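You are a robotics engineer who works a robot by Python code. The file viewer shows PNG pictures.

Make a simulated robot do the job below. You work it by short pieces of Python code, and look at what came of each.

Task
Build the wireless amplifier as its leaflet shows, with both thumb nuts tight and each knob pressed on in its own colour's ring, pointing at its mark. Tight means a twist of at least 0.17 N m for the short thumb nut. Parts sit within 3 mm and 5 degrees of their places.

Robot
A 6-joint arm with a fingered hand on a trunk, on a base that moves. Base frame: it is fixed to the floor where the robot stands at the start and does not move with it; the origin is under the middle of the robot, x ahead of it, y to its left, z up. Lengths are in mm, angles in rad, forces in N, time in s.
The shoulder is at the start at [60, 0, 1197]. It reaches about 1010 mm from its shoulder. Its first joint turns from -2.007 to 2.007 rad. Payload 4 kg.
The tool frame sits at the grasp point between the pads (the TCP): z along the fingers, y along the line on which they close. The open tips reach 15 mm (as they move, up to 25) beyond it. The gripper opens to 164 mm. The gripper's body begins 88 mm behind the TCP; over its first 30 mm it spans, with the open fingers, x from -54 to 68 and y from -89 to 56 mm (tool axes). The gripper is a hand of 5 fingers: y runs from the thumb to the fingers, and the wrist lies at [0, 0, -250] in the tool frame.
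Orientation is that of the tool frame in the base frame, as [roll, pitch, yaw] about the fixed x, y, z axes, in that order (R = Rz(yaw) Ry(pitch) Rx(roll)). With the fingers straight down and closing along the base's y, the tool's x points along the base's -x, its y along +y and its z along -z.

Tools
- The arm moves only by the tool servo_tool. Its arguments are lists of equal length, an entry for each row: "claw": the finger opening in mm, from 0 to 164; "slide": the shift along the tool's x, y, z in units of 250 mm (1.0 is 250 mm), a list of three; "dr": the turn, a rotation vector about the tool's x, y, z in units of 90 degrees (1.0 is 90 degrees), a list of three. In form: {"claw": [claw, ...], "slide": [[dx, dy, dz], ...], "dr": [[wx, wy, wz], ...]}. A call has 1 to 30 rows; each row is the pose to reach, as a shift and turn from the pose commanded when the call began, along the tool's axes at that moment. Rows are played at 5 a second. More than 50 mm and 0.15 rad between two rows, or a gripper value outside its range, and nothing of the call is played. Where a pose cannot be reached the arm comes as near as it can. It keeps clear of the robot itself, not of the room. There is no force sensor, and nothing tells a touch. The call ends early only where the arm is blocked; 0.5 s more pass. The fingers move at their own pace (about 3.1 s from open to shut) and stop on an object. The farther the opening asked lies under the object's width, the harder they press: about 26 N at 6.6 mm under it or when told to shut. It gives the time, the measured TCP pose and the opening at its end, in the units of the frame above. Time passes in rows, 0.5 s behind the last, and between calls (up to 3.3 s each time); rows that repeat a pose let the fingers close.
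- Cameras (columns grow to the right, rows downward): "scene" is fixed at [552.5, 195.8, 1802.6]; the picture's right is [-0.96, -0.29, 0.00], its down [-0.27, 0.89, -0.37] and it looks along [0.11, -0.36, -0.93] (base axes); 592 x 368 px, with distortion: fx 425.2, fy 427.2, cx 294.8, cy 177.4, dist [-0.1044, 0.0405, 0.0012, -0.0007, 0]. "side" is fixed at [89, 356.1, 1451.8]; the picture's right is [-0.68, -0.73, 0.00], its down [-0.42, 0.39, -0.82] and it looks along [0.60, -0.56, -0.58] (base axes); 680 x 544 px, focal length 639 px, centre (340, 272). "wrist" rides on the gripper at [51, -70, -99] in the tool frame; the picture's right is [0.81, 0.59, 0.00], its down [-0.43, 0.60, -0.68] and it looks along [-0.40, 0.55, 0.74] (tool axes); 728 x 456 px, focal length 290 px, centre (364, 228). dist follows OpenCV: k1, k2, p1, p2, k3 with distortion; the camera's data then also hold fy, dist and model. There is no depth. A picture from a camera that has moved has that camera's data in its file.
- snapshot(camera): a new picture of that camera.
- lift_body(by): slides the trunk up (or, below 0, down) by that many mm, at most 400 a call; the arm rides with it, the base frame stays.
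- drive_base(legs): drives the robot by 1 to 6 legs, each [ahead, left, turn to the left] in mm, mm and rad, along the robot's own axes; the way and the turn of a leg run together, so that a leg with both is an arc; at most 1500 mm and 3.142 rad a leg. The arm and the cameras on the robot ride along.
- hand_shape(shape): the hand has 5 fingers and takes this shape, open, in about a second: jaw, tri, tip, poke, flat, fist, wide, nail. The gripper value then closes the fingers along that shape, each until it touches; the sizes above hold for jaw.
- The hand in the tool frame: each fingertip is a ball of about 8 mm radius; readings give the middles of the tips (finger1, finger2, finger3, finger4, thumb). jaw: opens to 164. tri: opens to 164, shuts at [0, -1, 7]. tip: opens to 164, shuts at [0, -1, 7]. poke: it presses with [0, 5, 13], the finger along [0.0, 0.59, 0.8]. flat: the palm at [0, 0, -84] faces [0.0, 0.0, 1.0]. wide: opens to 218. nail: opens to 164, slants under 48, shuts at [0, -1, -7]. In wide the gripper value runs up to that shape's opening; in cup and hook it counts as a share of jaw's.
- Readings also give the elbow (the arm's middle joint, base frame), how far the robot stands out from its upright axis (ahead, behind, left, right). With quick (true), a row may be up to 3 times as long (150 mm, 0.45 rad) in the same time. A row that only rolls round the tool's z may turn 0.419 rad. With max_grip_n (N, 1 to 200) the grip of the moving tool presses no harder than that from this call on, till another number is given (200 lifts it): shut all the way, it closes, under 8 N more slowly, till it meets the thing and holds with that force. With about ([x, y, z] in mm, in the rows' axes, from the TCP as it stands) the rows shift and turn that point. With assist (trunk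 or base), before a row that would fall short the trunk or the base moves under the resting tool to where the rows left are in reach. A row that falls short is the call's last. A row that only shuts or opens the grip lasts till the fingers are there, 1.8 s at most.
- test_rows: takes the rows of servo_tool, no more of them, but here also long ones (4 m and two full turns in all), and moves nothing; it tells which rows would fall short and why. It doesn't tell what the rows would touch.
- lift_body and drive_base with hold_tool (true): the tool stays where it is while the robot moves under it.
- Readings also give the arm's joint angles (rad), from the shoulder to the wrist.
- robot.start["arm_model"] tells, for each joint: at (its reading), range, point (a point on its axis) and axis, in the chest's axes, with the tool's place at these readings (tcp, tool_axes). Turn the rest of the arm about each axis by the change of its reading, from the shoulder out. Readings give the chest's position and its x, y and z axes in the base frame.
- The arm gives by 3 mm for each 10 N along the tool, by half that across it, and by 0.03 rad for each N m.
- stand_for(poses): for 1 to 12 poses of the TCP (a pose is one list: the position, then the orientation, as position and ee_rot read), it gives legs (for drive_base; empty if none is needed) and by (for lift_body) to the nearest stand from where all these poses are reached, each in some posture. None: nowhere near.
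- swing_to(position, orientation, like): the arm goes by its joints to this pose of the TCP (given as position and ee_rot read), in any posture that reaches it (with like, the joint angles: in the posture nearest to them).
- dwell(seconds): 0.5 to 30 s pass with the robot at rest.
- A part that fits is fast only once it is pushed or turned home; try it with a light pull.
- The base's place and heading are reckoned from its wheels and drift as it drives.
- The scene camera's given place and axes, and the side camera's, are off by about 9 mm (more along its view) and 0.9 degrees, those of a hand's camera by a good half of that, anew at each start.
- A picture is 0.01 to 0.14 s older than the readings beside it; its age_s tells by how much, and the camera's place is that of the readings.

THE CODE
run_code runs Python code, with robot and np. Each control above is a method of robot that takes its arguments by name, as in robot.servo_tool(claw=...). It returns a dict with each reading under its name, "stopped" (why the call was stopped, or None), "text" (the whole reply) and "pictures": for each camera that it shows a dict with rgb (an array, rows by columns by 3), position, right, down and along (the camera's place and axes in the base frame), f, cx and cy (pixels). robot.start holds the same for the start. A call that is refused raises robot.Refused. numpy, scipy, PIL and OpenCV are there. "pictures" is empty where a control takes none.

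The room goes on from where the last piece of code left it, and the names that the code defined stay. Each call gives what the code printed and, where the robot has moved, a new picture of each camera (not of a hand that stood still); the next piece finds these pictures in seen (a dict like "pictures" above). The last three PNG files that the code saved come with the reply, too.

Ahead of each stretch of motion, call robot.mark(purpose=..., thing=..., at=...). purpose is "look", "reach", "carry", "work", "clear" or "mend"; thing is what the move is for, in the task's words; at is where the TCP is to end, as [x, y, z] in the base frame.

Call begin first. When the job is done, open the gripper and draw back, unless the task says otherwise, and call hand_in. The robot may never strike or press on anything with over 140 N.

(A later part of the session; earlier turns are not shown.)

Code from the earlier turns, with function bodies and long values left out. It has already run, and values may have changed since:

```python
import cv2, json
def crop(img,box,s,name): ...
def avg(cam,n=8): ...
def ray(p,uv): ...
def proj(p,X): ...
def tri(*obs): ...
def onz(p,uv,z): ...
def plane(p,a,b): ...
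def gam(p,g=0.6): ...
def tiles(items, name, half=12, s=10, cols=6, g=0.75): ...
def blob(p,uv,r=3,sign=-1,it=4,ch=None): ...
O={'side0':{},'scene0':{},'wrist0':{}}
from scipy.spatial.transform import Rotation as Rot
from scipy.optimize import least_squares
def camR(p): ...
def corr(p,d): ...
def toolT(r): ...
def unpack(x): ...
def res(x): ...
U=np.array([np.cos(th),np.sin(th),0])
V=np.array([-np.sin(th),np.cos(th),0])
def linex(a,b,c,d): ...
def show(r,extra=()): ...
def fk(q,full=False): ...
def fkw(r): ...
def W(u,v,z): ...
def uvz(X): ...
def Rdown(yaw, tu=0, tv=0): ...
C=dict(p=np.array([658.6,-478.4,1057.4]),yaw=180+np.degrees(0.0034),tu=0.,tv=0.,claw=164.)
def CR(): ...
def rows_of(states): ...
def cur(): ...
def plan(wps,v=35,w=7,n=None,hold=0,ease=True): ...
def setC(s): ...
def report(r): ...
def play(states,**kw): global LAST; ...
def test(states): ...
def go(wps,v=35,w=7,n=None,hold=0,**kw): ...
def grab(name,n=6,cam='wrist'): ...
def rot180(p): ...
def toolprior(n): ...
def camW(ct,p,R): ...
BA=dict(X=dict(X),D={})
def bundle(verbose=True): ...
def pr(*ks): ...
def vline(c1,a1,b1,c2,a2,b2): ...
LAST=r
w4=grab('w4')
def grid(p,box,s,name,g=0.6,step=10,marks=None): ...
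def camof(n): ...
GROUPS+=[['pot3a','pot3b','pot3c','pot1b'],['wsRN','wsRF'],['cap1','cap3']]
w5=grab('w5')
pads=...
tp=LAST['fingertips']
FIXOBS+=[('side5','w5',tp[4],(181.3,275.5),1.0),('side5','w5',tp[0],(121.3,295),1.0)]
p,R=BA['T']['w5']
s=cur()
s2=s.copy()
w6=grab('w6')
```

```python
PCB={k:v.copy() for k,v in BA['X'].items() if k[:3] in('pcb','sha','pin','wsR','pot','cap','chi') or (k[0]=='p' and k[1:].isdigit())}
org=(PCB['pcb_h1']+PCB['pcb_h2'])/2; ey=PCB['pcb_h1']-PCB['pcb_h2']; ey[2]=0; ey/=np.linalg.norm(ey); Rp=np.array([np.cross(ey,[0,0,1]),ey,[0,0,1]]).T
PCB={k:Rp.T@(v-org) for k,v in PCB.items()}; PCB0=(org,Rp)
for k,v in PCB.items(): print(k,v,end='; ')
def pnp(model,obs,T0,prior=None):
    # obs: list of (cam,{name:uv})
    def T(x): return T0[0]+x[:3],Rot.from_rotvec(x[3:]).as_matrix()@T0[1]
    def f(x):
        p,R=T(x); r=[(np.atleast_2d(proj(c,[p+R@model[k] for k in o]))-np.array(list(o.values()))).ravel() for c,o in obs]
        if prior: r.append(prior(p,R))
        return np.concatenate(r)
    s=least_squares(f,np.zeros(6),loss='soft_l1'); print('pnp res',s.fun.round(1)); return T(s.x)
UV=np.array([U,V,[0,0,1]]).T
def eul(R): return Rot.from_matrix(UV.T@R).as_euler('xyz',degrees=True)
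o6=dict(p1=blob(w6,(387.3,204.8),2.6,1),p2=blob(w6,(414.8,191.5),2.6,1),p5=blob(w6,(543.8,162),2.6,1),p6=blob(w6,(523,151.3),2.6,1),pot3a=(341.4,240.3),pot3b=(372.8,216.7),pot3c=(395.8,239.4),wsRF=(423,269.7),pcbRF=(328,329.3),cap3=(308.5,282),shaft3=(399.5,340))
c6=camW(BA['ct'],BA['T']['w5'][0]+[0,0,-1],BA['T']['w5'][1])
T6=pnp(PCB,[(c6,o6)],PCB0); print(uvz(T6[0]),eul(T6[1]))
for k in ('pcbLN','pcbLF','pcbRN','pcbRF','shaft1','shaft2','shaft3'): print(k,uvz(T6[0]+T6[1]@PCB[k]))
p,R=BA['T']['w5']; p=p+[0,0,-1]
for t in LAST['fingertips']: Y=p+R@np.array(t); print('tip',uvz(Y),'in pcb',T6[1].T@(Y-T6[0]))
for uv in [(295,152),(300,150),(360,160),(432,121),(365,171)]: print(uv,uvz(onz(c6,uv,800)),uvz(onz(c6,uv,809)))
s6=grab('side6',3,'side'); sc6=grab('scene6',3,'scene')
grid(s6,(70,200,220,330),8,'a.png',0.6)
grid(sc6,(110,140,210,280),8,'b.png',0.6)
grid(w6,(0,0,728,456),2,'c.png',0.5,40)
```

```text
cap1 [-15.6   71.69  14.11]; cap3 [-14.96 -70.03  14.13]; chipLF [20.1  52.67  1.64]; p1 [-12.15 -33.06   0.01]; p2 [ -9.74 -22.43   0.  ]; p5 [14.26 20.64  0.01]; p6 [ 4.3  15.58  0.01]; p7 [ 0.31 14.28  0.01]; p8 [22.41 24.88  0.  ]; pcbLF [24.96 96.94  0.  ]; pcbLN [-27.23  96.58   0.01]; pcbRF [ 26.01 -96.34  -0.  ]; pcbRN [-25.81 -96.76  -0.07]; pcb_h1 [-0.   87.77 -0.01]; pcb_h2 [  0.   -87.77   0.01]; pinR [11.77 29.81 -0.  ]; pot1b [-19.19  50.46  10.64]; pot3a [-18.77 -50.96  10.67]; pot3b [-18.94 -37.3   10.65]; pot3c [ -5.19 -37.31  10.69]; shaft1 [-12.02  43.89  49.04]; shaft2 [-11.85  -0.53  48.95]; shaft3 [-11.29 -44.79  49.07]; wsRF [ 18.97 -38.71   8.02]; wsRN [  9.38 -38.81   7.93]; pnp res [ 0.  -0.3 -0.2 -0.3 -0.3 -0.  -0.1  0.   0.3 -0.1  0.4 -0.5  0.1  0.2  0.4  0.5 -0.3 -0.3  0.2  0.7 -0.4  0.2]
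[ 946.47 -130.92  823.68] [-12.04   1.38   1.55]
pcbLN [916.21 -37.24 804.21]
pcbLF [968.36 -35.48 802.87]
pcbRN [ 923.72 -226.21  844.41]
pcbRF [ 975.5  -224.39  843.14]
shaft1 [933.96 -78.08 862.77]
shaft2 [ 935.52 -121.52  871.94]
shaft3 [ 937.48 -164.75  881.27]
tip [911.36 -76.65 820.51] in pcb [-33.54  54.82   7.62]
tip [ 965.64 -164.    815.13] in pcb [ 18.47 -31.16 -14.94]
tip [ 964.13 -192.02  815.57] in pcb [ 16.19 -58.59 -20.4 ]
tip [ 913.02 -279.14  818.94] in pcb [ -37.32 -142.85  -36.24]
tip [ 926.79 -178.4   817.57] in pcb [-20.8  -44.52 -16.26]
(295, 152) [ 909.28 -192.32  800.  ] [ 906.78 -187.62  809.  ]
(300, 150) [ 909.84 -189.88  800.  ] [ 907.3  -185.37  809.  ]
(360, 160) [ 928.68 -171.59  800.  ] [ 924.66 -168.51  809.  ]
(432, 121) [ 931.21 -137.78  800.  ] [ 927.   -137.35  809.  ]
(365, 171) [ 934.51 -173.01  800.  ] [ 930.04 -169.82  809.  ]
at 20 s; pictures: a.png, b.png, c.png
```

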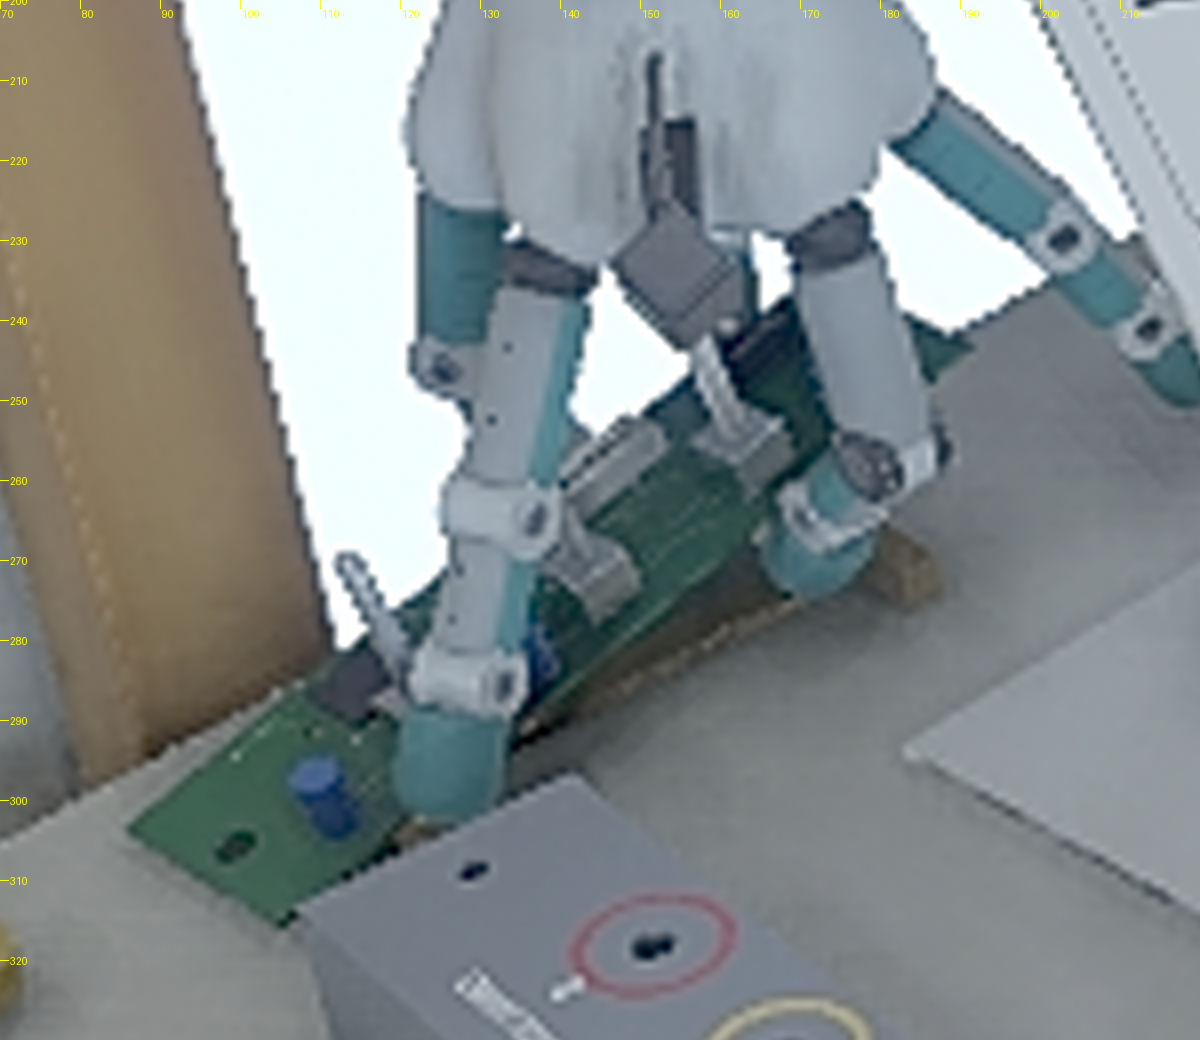

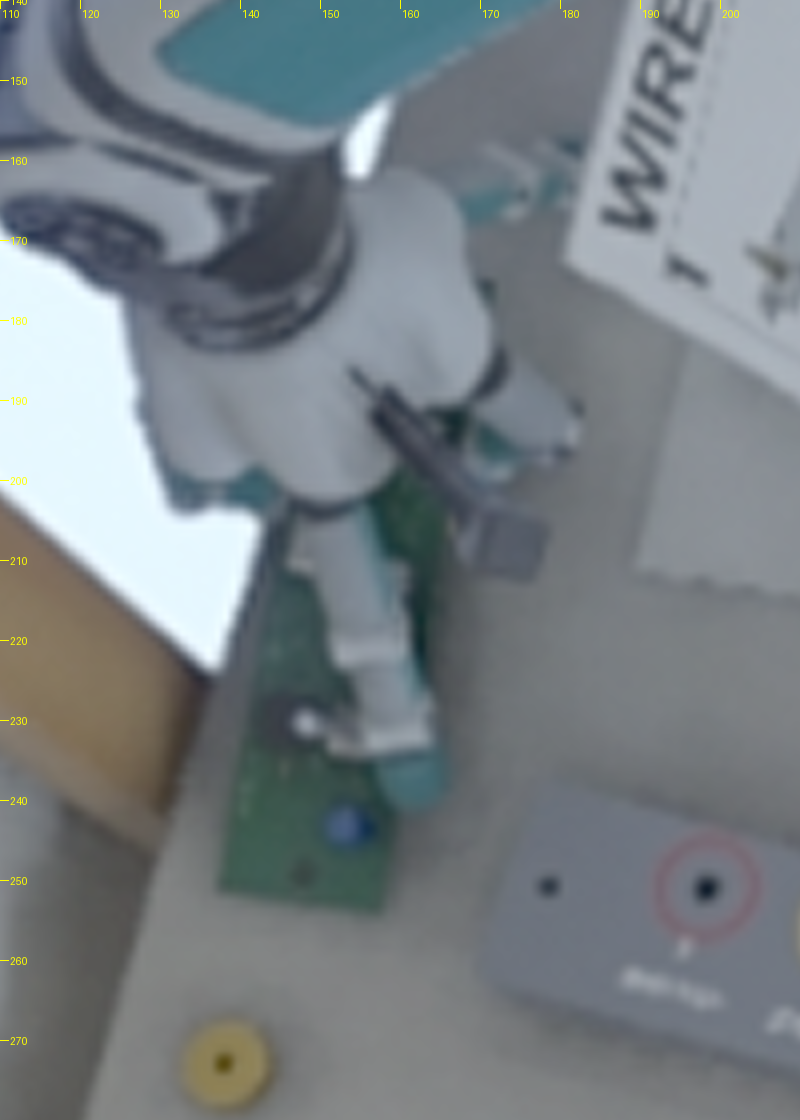

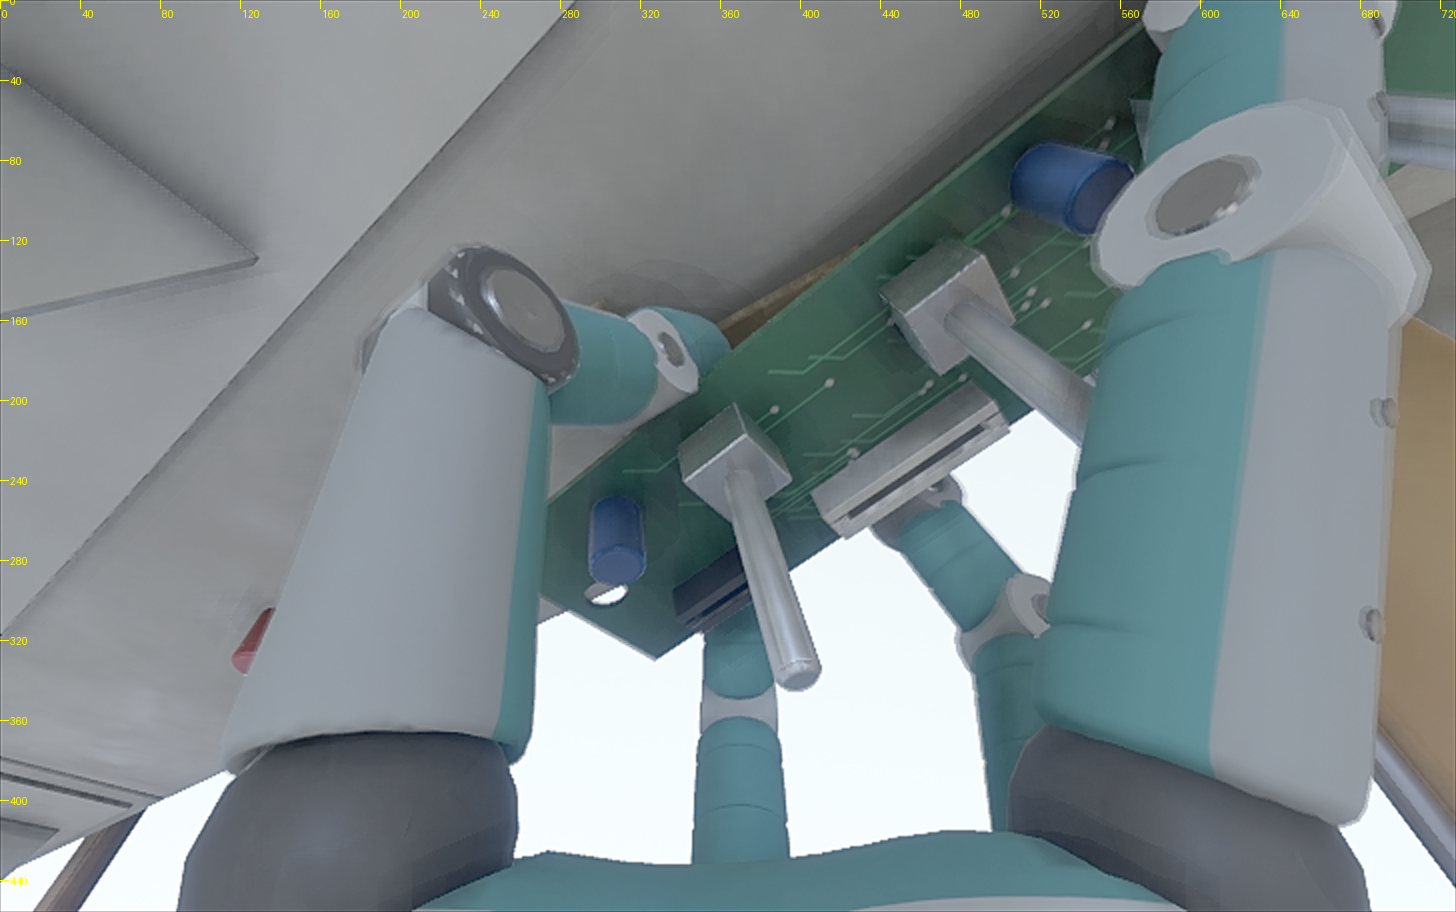

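```python
def tips_now():
    r=robot.test_rows(**rows_of([cur()])); t=r['text']; i=t.find('[[',t.find('fingertips'))
    T=np.array(json.loads(t[i:t.find(']]',i)+2])); return (T-C['p'])@CR()
print(tips_now())
robot.mark(purpose='mend',thing='circuit board',at=C['p'].tolist())
st=[]
for c in (46,50,54,58,62,66,70,74,78):
    s=cur(); s[6]=c; st.append(s)
play(st,max_grip_n=5)
w7=grab('w7'); s7=grab('side7',3,'side')
grid(w7,(230,40,600,330),3.6,'a.png',0.6,20)
grid(s7,(70,200,220,330),8,'b.png',0.6)
```

```text
[[101.66 -33.37  -0.3 ]
 [ 12.99  17.94   3.7 ]
 [-10.89  15.34   2.7 ]
 [-96.62 -33.02   1.7 ]
 [  1.42 -19.2    1.7 ]]
t23.8 stop=None cmd uvz [ 946.5 -179.   817.7] yaw 98.6 read-cmd [-0.49  0.81 -1.5 ] [-1.5  3.4 -0.9] fk-cmd [-0.55  1.66  1.15] [-0.1  1.3 -1.3] w 78.9
   q [-0.227, 1.405, 0.0, 0.991, 0.002, 0.745, 0.08] chest [263.2, -193.8, 1320.6] tips [[112.9, -37.6, -10.8], [28.4, 38.2, 6.4], [-26.9, 37.6, 6.9], [-110.4, -36.0, -8.3], [0.3, -47.2, 6.1]]
at 24 s; pictures: scene, wrist, side, a.png, b.png
```

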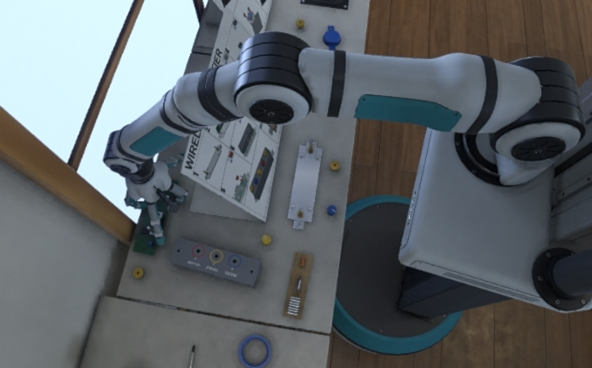

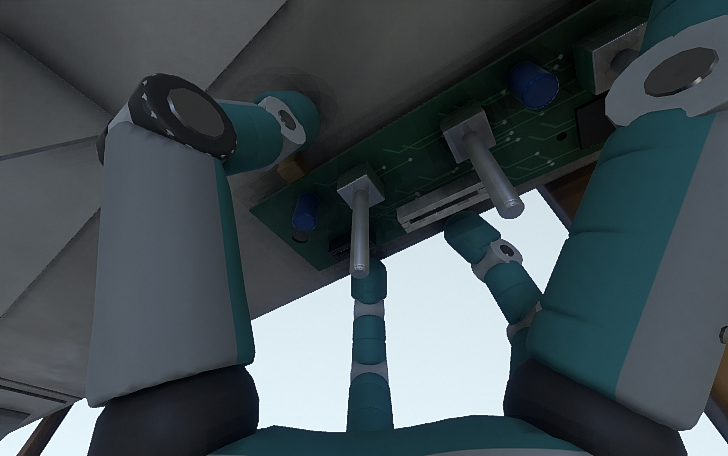

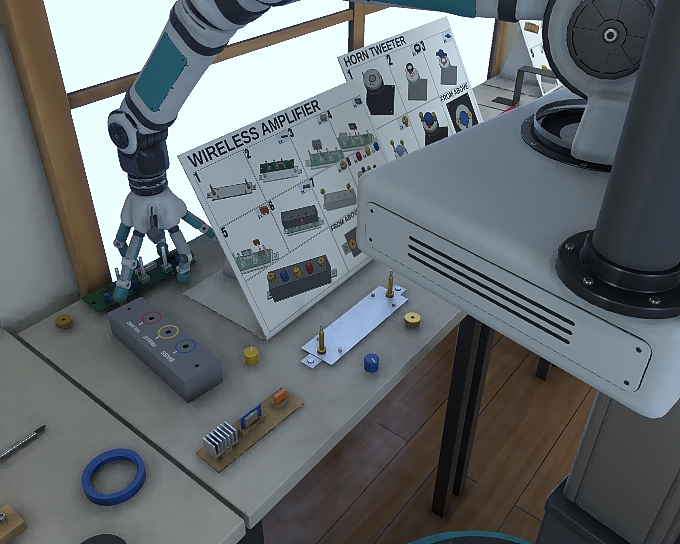

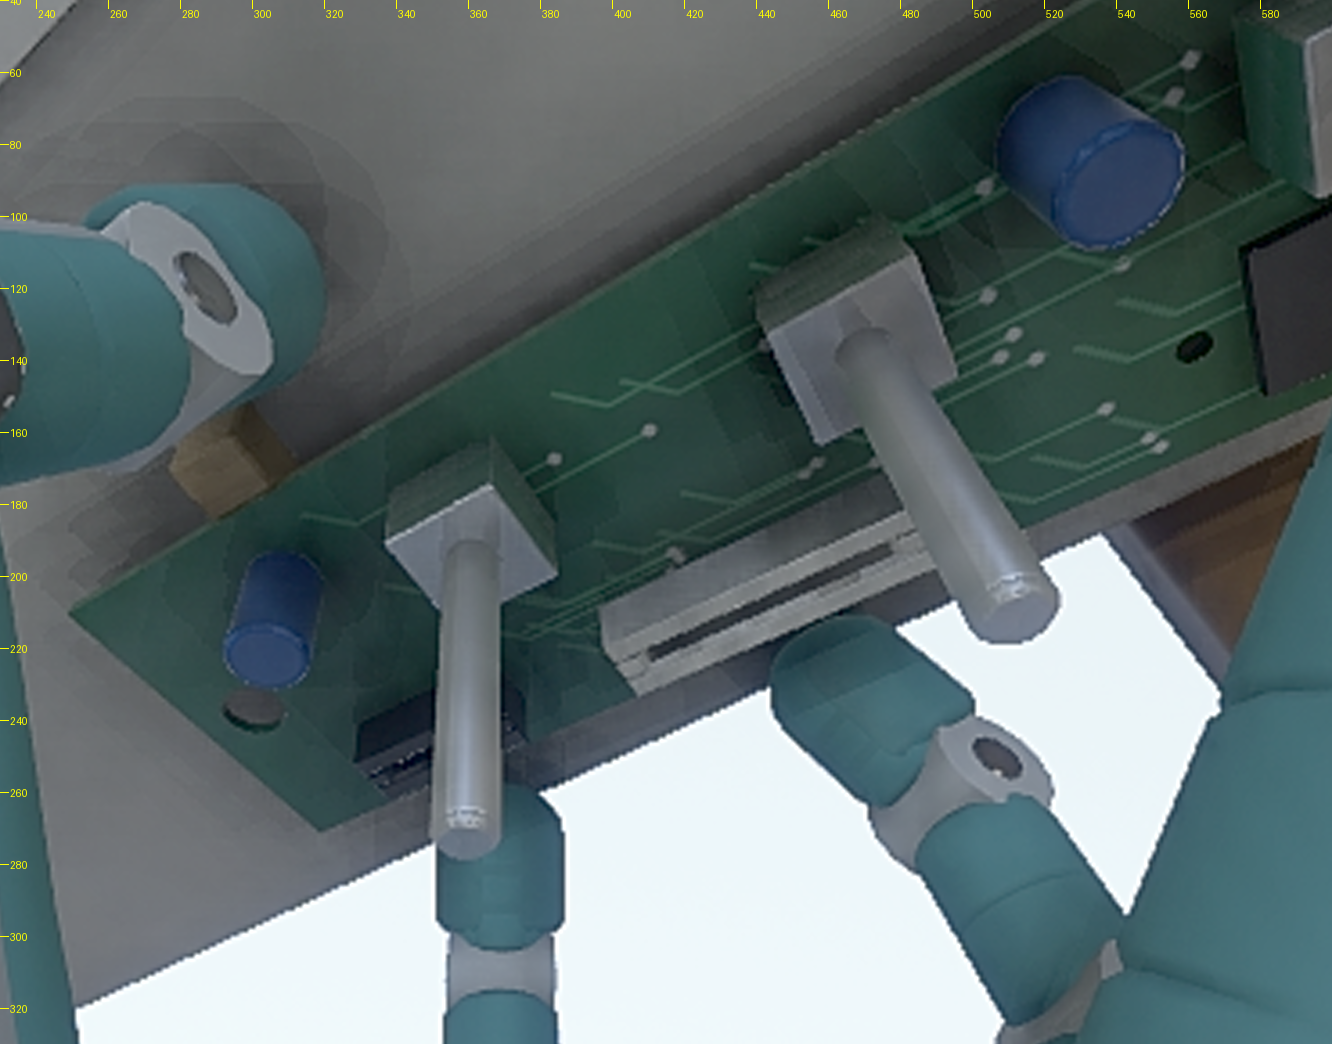

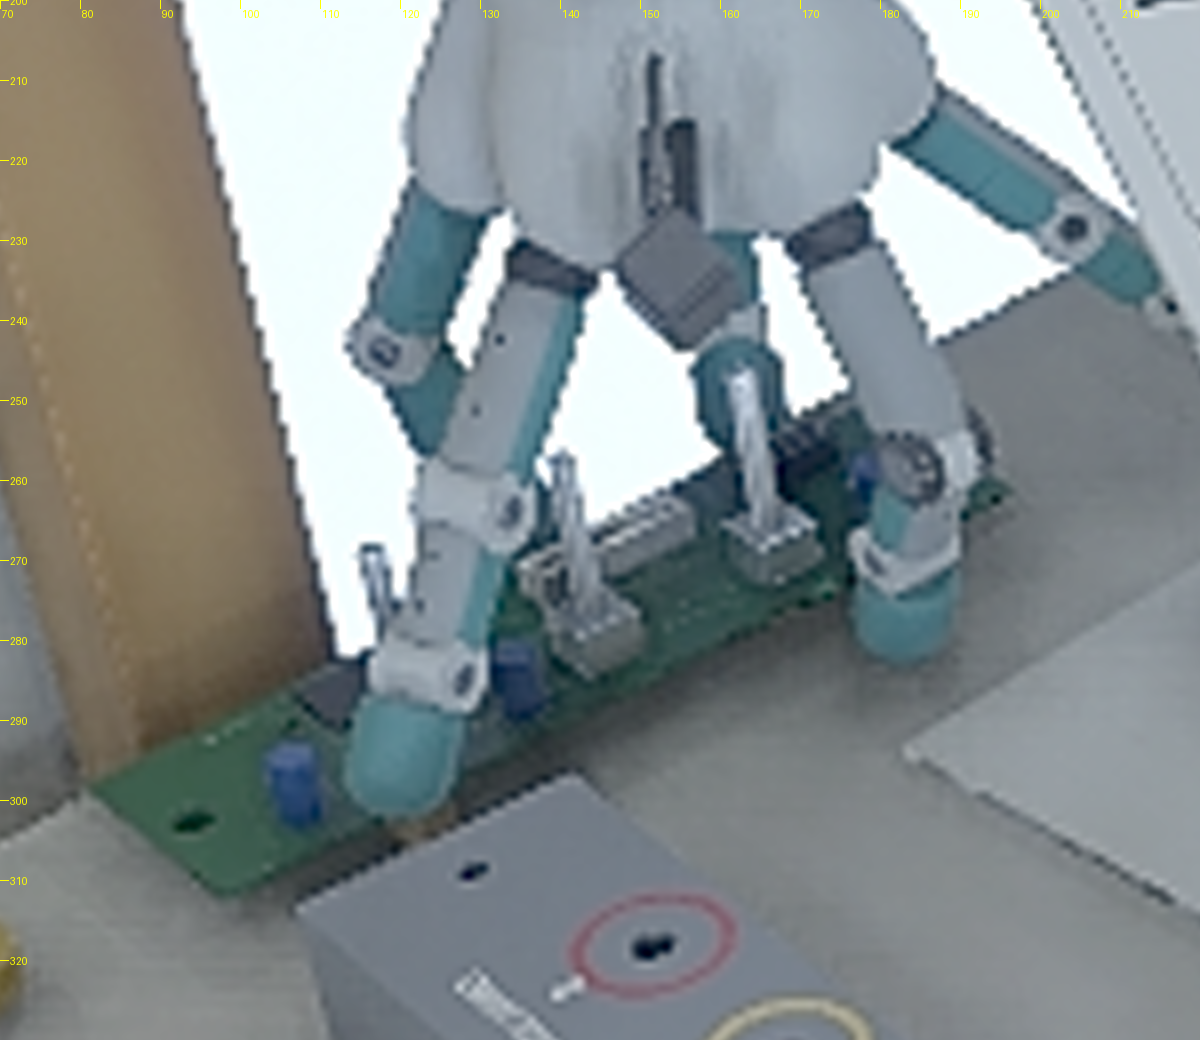

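```python
def auto_pads(pic,cam,T,keys=('p1','p2','p5','p6','p7','p8'),r=2.6,guess=None):
    o={}
    for k in keys:
        uv=proj(cam,T[0]+T[1]@PCB[k]); o[k]=blob(pic,uv,r,1)
    return o
o7=dict(p1=blob(w7,(384,167.3),2.6,1),p2=blob(w7,(410.3,159.3),2.6,1),p5=blob(w7,(537.3,153.5),2.6,1),p6=blob(w7,(518,139.3),2.6,1),p7=blob(w7,(511.7,132.7),2.6,1),p8=blob(w7,(552.2,163.8),2.4,1),pinR=blob(w7,(561.5,136.3),6,-1),pot3a=(337.4,190.4),pot3b=(366.4,174.3),pot3c=(384.8,199.4),wsRF=(407.3,233),pcbRF=(318.7,271),pcbRN=(249,209),cap3=(304.2,222.5),shaft3=(359.7,274),shaft2=(511.5,211),pcb_h2=(300.4,237.3))
c7=c6
T7=pnp(PCB,[(c7,o7)],PCB0); print(uvz(T7[0]),eul(T7[1]))
for k in ('pcbLN','pcbLF','pcbRN','pcbRF','shaft1','shaft2','shaft3'): print(k,uvz(T7[0]+T7[1]@PCB[k]))
sd=BA['cams']['side0']
print(proj(sd,T7[0]+T7[1]@PCB['pcb_h1']),blob(s7,(94,302.7),2.6))
# more board features for later use
for k,uv in dict(p9=(503.4,91.8),p10=(504.5,122),p11=(541.8,113.5),p12=(560.5,56.5),p13=(556,66.3),p14=(508,139),p15=(549,161.5)).items():
    uv=blob(w7,uv,2.4,1); PCB[k]=T7[1].T@(onz(c7,uv,T7[0][2])-T7[0]); print(k,PCB[k])
```

```text
pnp res [ 0.1 -0.1  0.2 -0.1 -0.1  0.  -0.2  0.1  0.1  0.1 -0.1 -0.1 -0.2  0.2 -0.4  0.1  0.2 -0.2  0.  -0.   0.7  0.4  0.6 -0.2 -0.4  0.9 -0.1 -0.3 -0.4
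 -0.2  0.2  0.1  0.1 -0.5]
[ 946.04 -129.35  811.2 ] [-0.08  0.07 -3.23]
pcbLN [924.29 -31.39 811.1 ]
pcbLF [976.42 -33.97 811.04]
pcbRN [ 914.82 -224.5   811.29]
pcbRF [ 966.59 -227.    811.29]
shaft1 [936.58 -84.79 860.19]
shaft2 [ 934.24 -129.15  860.16]
shaft3 [ 932.31 -173.38  860.34]
[ 94.09 302.18] (94.26, 302.83)
p9 [-16.    15.42   0.  ]
p10 [-5.24 13.07  0.01]
p11 [-1.31 25.09  0.03]
p12 [-17.19  33.26   0.02]
p13 [-14.83  31.59   0.02]
p14 [ 2.11 12.48  0.02]
p15 [20.55 24.    0.06]
at 24 s; pictures: none, as the robot has not moved
```

```python
robot.mark(purpose='mend',thing='circuit board',at=W(935.2,-130,842).tolist())
go([dict(p=W(945,-179,833),claw=72),dict(p=W(937,-170,844),claw=46,yaw=97),dict(p=W(935.2,-130,842),claw=24,yaw=94.7)],v=11,hold=1)
w8=grab('w8'); s8=grab('side8',3,'side')
grid(w8,(230,40,600,380),3.4,'a.png',0.6,20)
grid(s8,(60,190,210,320),8,'b.png',0.6)
```

```text
t26.4 stop=None cmd uvz [ 935.2 -130.   842. ] yaw 94.7 read-cmd [ 0.12 -0.64  0.2 ] [-1.3  3.5 -3.8] fk-cmd [-1.07  1.75  1.95] [-1.9  2.  -3.8] w 24.5
   q [-0.304, 1.326, 0.0, 1.079, 0.0, 0.737, 0.229] chest [263.1, -193.6, 1320.6] tips [[113.5, -36.9, -11.8], [12.1, 16.1, 6.2], [-11.9, 15.4, 6.8], [-110.4, -36.0, -8.3], [-0.3, -20.5, 7.2]]
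at 26 s; pictures: scene, wrist, side, a.png, b.png
```

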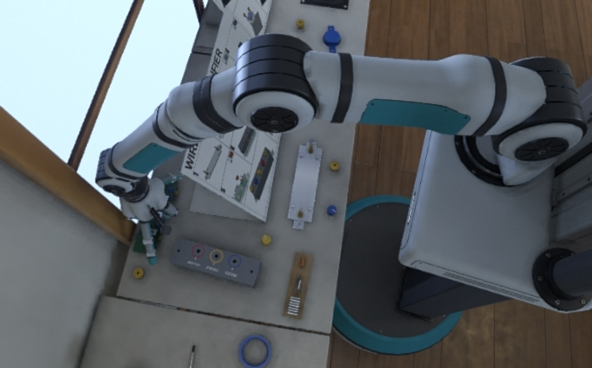

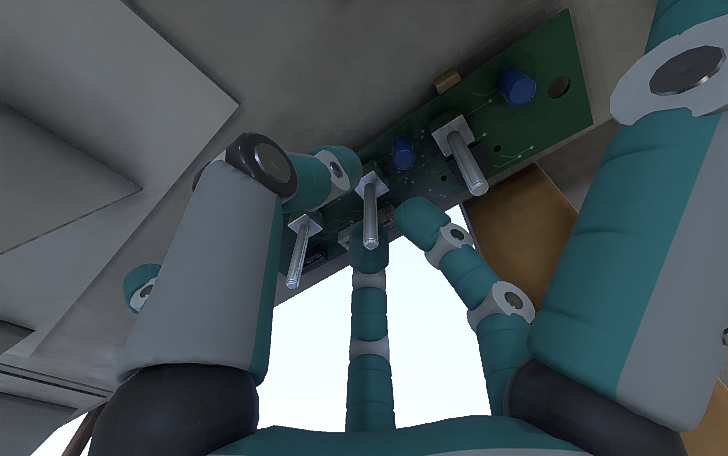

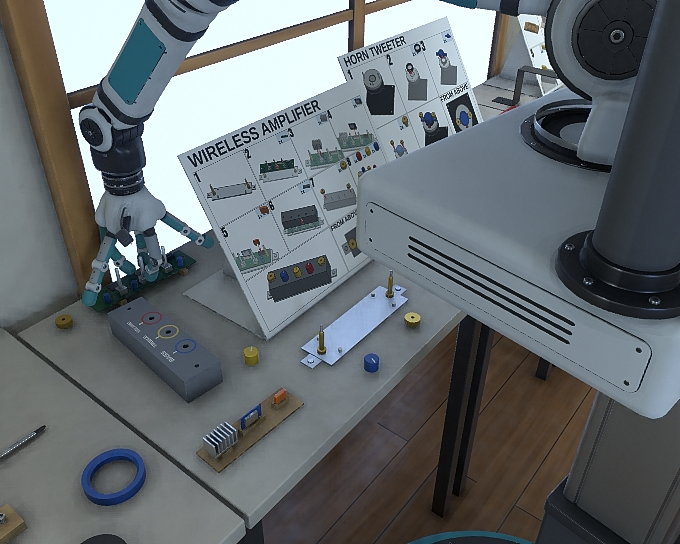

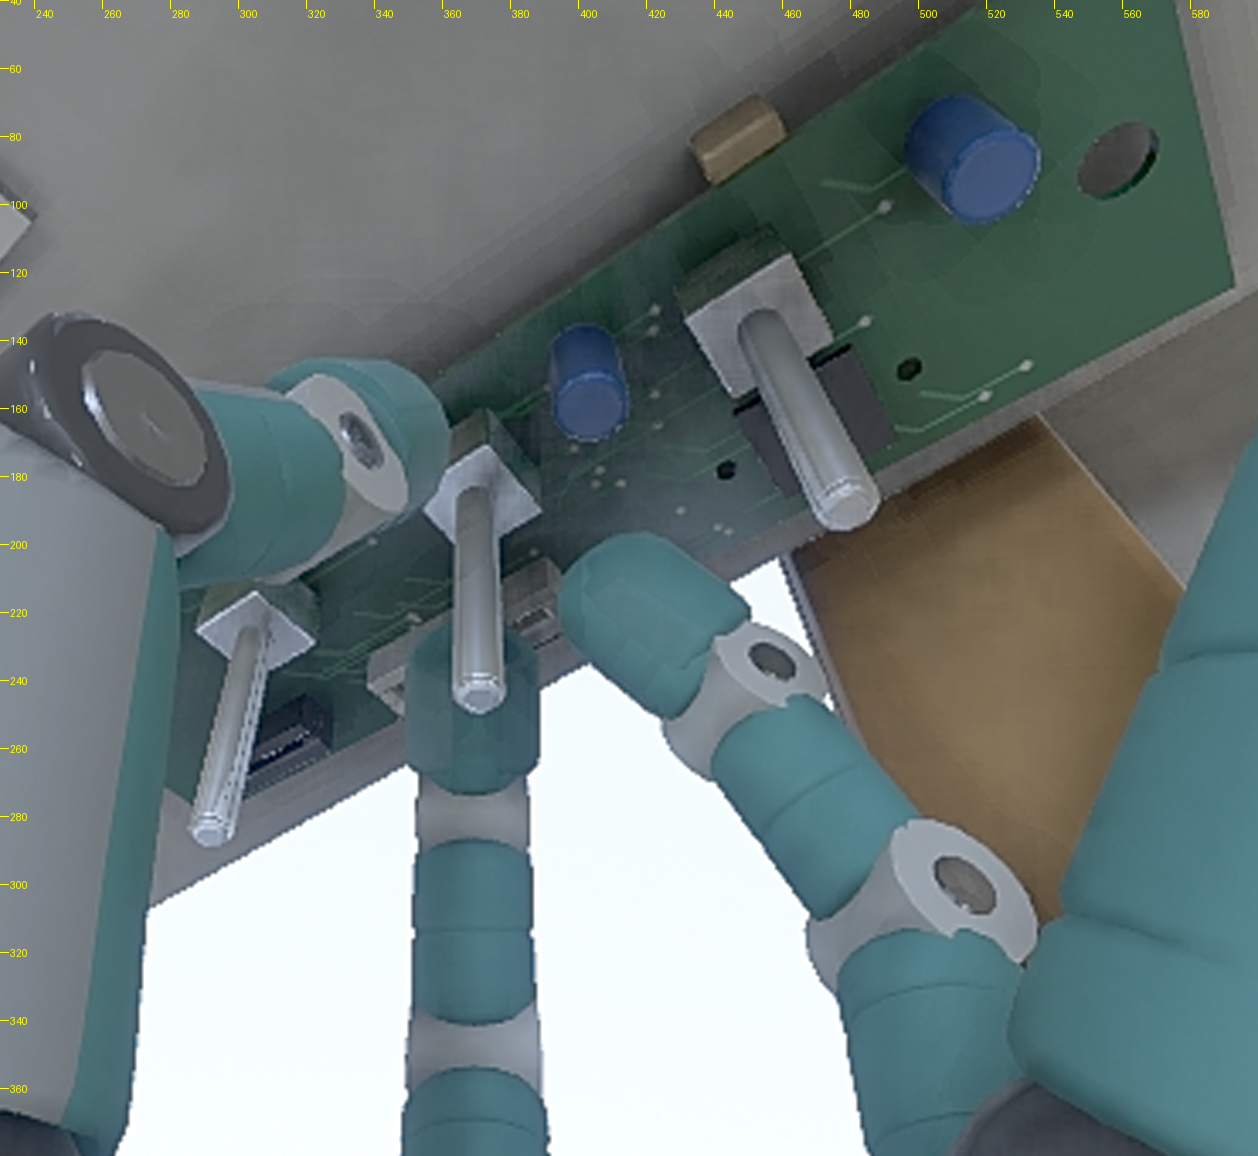

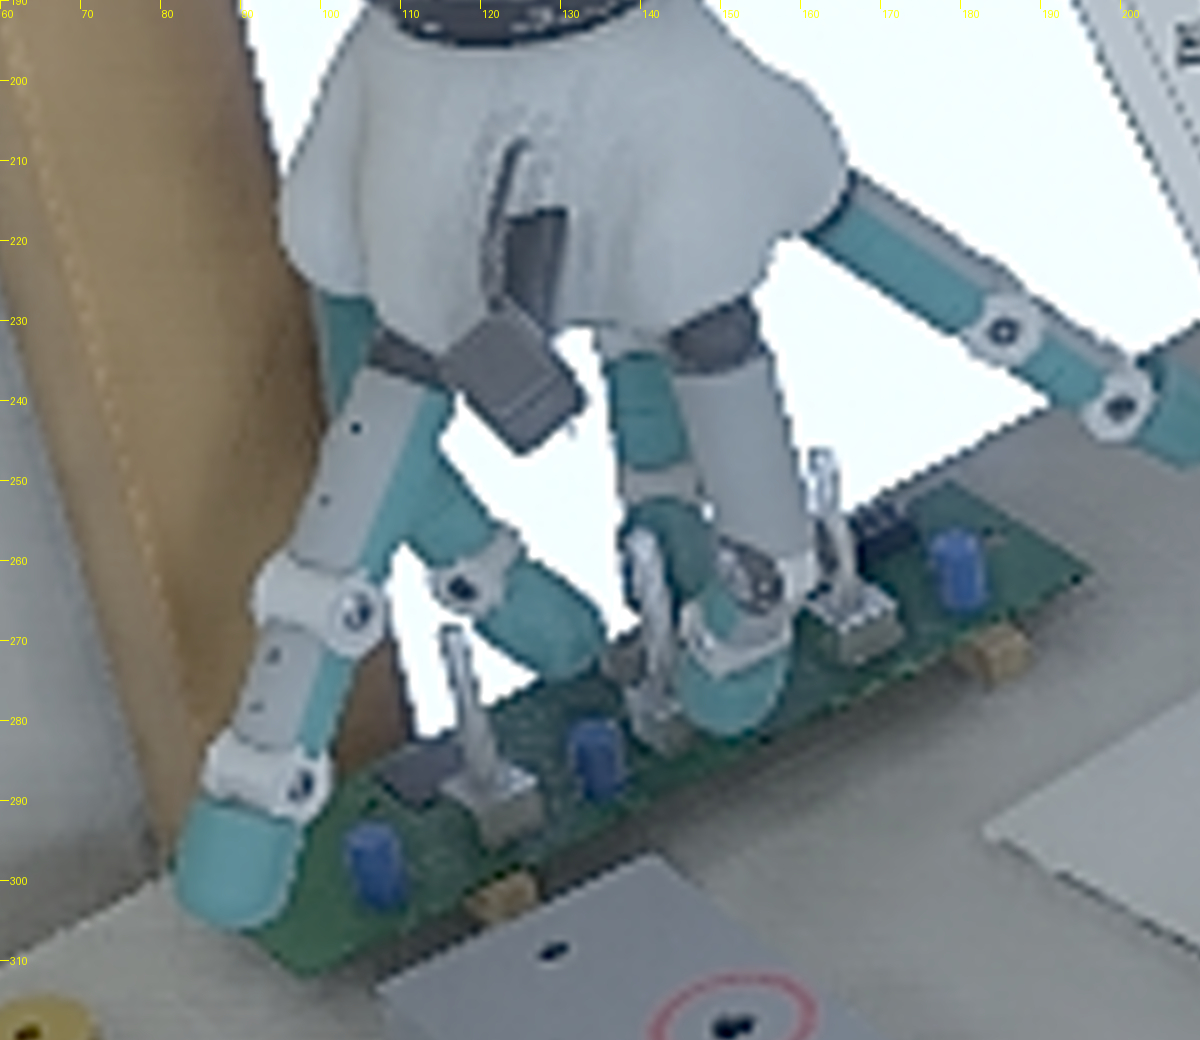

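```python
ct=BA['ct']
def hole_c(pic,uv,r,ch=(1,-1,0),sign=1):
    return blob(pic,uv,r,sign,ch=ch)
o8=dict(p12=blob(w8,(422.6,131),2.2,1),p13=blob(w8,(422.3,137.2),2.2,1),p5=blob(w8,(430.2,190),2,1),p6=blob(w8,(412.7,182),2,1),p2=blob(w8,(339.5,199),2,1),pinR=blob(w8,(443.5,178),4,-1),pcb_h1=(559,86.9),pcbLF=(593.5,124.3),pot3a=(287.5,225.4),pot3b=(305.2,213.6),pot3c=(322.8,228.6),pot1b=(462.6,114.1),shaft1=(479.7,188.7),shaft2=(370.8,244.5),shaft3=(292.2,285),cap1=(521.8,92))
def inv(T): return -T[1].T@T[0],T[1].T
def mul(A,B): return A[0]+A[1]@B[0],A[1]@B[1]
Tt=toolprior('w8'); H8=pnp(PCB,[(ct,o8)],mul(inv(Tt),T7))
def showH(H):
    print('board in tool',H[0],Rot.from_matrix(H[1]@np.array([[0,1,0],[1,0,0],[0,0,-1.]])).as_euler('xyz',degrees=True),'shaft at tips',H[0]+H[1]@(PCB['shaft2']-[0,0,25]))
showH(H8)
Tt8=mul(T7,inv(H8)); print('tool true-cmd',uvz(Tt8[0]-C['p']),(Rot.from_matrix(Tt8[1]@CR().T).as_rotvec()*1000).round(1))
c8=camW(ct,*Tt8)
for k,uv,r,sg in (('pinL',(497.3,148.4),4.5,-1),('p16',(490.2,100.7),2.4,1),('p17',(484.6,134.4),2.4,1),('p18',(531.5,147.4),2.4,1),('p19',(519.5,156.2),2.4,1),('pinR_',(443.5,178),4,-1)):
    uv=blob(w8,uv,r,sg); PCB[k]=T7[1].T@(onz(c8,uv,T7[0][2])-T7[0]); print(k,PCB[k])
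for uv in ((546.7,93),(570.7,80.5),(563,75.8),(555,98)): print(T7[1].T@(onz(c8,uv,T7[0][2])-T7[0]))
```

```text
pnp res [ 0.  -0.  -0.1 -0.1  0.1 -0.  -0.1  0.   0.  -0.1  0.2 -0.1  0.   1.7  0.3 -1.  -0.1 -0.5  0.1 -0.2 -0.   0.3 -0.8  0.3  0.5  0.  -0.1 -0.2 -0.1
  0.3 -0.2  0. ]
board in tool [ 1.03 11.77 31.51] [-0.27  0.1  -0.37] shaft at tips [ 0.39 -0.19  7.62]
tool true-cmd [-0.78  0.44  0.78] [-3.5  5.6 -5.2]
pinL [11.64 57.87  0.09]
p16 [-12.09  63.01   0.07]
p17 [ 1.12 55.42  0.08]
p18 [20.65 71.17  0.12]
p19 [22.01 65.15  0.12]
pinR_ [11.69 29.71  0.06]
[-1.26 83.18  0.11]
[-0.61 92.26  0.13]
[-4.35 90.13  0.12]
[ 2.94 85.5   0.12]
at 26 s; pictures: none, as the robot has not moved
```

```python
PCB.pop('pinR_')
robot.mark(purpose='reach',thing='circuit board',at=C['p'].tolist())
s=cur(); s[6]=0
play([s,s],max_grip_n=10)
w9=grab('w9'); print(tips_now())
grid(w9,(230,40,600,380),3.4,'a.png',0.6,20)
def pcb_obs(pic,cam,T,keys,tol=3):
    o={}
    for k in keys:
        uv=proj(cam,T[0]+T[1]@PCB[k]); b=blob(pic,uv,4.2 if k.startswith('pin') else 2.3,-1 if k.startswith('pin') else 1,it=6)
        if np.linalg.norm(b-uv)<tol: o[k]=b
    return o
```

```text
t28.3 stop=None cmd uvz [ 935.2 -130.   842. ] yaw 94.7 read-cmd [ 0.01 -0.73 -0.1 ] [-1.3  3.5 -3.8] fk-cmd [-0.78  0.44  1.65] [-1.6  1.  -3.8] w 0.2
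   q [-0.302, 1.326, 0.0, 1.08, 0.0, 0.735, 0.227] chest [263.2, -193.6, 1320.6] tips [[100.9, -33.0, -1.0], [5.9, 8.1, 8.6], [-4.2, 6.1, 6.9], [-99.9, -31.9, -0.6], [-0.7, -8.1, 5.6]]
[[102.7  -33.89   0.  ]
 [  7.     7.41   9.  ]
 [ -2.89   5.59   8.  ]
 [-99.1  -32.42   1.  ]
 [  1.33  -9.11   7.  ]]
at 28 s; pictures: scene, wrist, side, a.png
```

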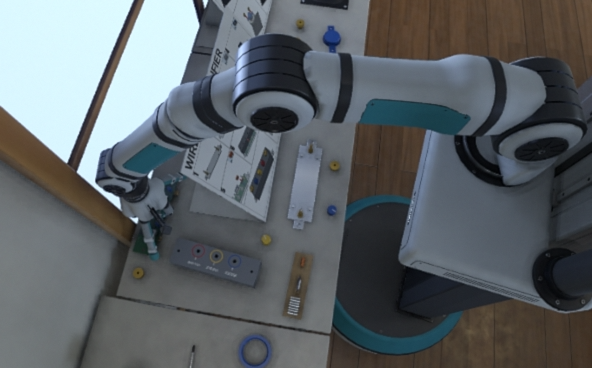

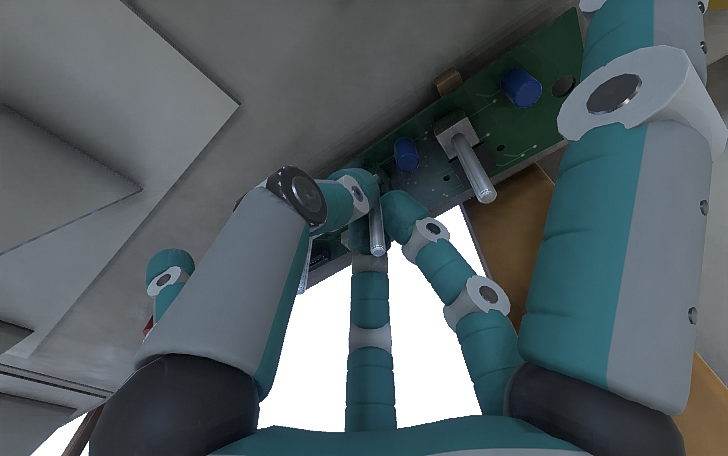

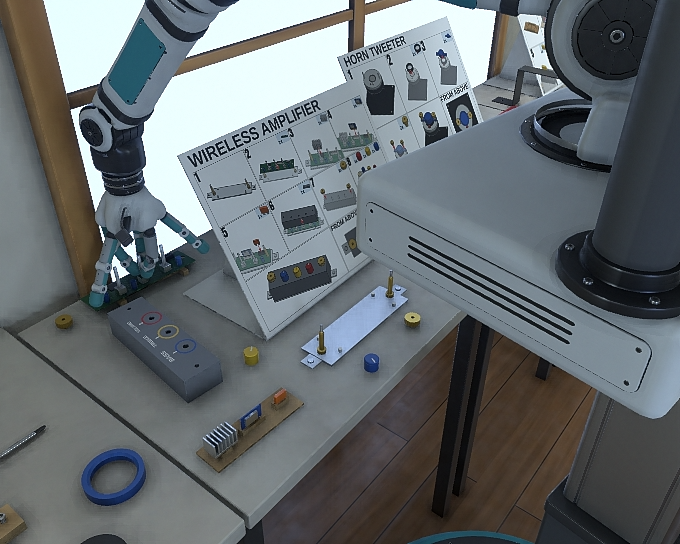

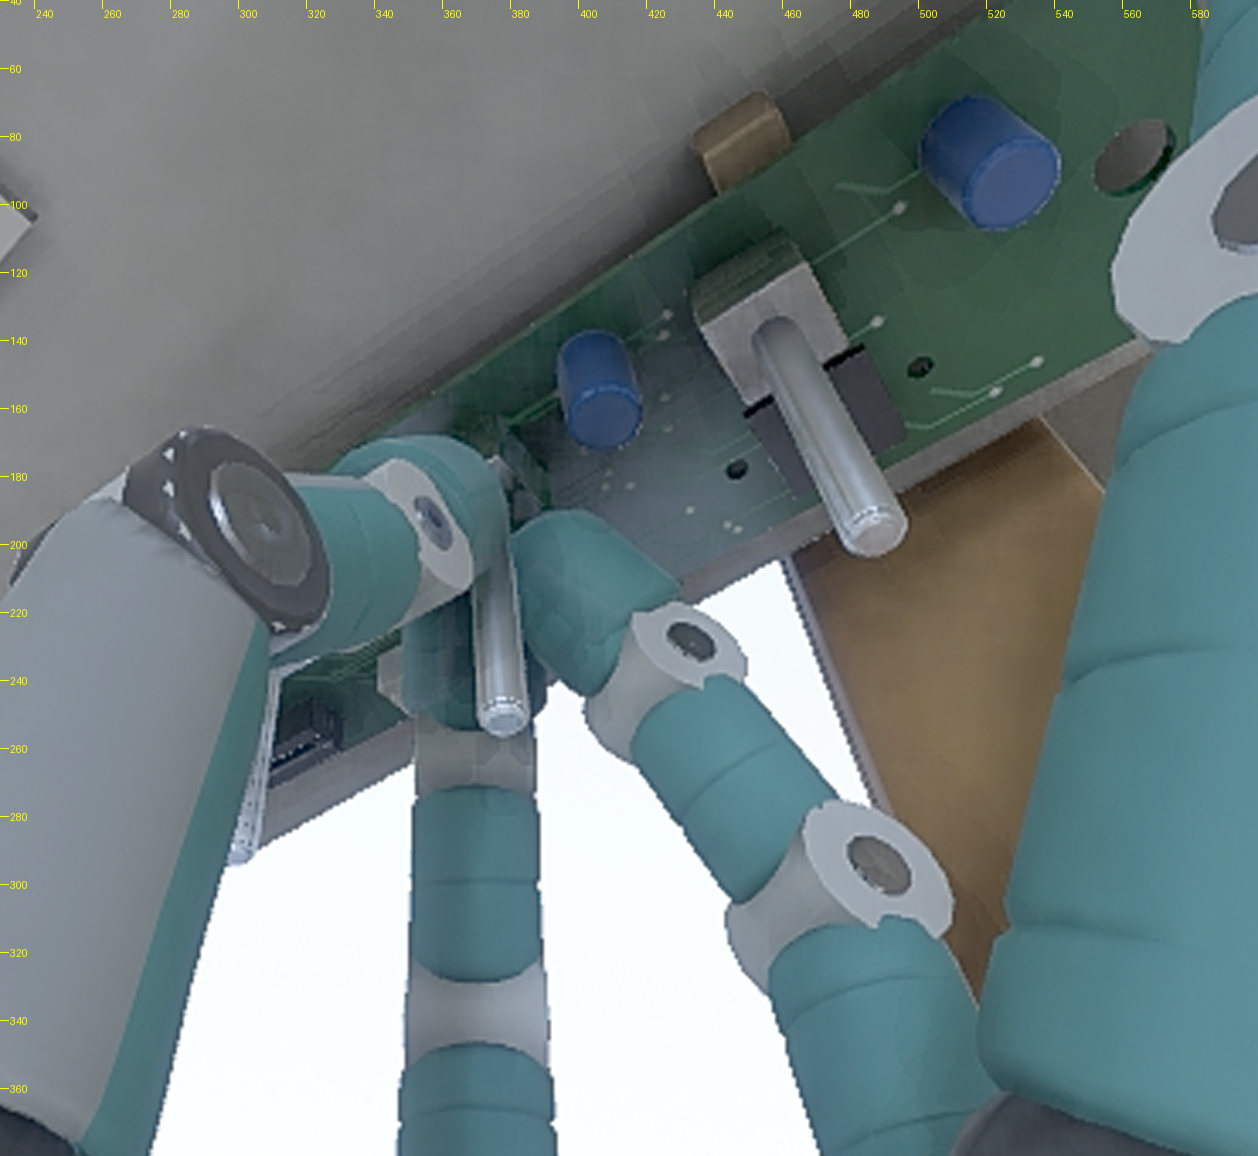

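```python
PCB['cap1']=np.array([-15.0,71.0,14.0])
def refit(pic,H,man,auto=('p12','p13','p5','p6','p16','p17','p18','p19','pinL','pinR'),cam=None,tol=2.5):
    cam=cam or BA['ct']
    H=pnp(PCB,[(cam,man)],H); o=pcb_obs(pic,cam,H,auto,tol); o.update(man); print(list(o))
    return pnp(PCB,[(cam,o)],H),o
H9,o9=refit(w9,H8,dict(shaft1=(487.5,196.3),shaft2=(378,251.5),pot1b=(467.2,116.5),pinL=blob(w9,(500.7,147.8),4.2),pinR=blob(w9,(446.7,178),4.2),p16=blob(w9,(494.5,101),2.3,1),p18=blob(w9,(535,146),2.3,1),p12=blob(w9,(426,132.5),2.3,1)))
showH(H9); T9=mul(Tt8,H9); print(uvz(T9[0]),eul(T9[1]))
for k in ('pcbLN','pcbLF','pcbRN','pcbRF','shaft2'): print(k,uvz(T9[0]+T9[1]@PCB[k]))
```

```text
pnp res [ 0.6  0.1 -0.2 -0.4 -0.7  0.3  0.3 -0.1  0.1 -0.2 -0.   0.1  0.1  0.  -0.2  0. ]
['p12', 'p13', 'p5', 'p6', 'p16', 'p17', 'p18', 'p19', 'pinL', 'pinR', 'shaft1', 'shaft2', 'pot1b']
pnp res [-0.2  0.1  0.  -0.2  0.1  0.   0.  -0.1 -0.1  0.1 -0.   0.1  0.1 -0.   0.   0.1  0.3 -0.1  0.1 -0.2  0.6  0.1 -0.2 -0.3 -0.7  0.3]
board in tool [ 2.25 12.48 30.36] [ 2.75  0.25 -0.88] shaft at tips [1.45 1.81 5.87]
[ 946.84 -128.18  812.34] [ 0.08  3.09 -2.72]
pcbLN [924.26 -30.42 813.95]
pcbLF [976.34 -32.53 811.14]
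pcbRN [ 916.49 -223.61  813.52]
pcbRF [ 968.2  -225.65  810.8 ]
shaft2 [ 937.62 -128.34  861.86]
at 28 s; pictures: none, as the robot has not moved
```

```python
robot.mark(purpose='carry',thing='circuit board',at=W(925,-115,880).tolist())
go([dict(p=W(934,-130,856)),dict(p=W(925,-115,880))],v=8)
w10=grab('w10')
grid(w10,(230,40,600,380),3.4,'a.png',0.6,20)
```

```text
t30.4 stop=None cmd uvz [ 925. -115.  880.] yaw 94.7 read-cmd [-0.57  2.45 -0.8 ] [-1.1  1.5 -3.8] fk-cmd [-1.92  1.95  0.95] [-2.7  3.9 -3.8] w 0.8
   q [-0.33, 1.218, 0.0, 1.189, 0.0, 0.737, 0.255] chest [263.1, -193.5, 1320.6] tips [[89.0, -28.7, 5.0], [5.2, 7.6, 6.8], [-3.8, 6.1, 6.6], [-88.2, -28.3, 4.8], [-0.7, -8.1, 5.6]]
at 30 s; pictures: scene, wrist, side, a.png
```

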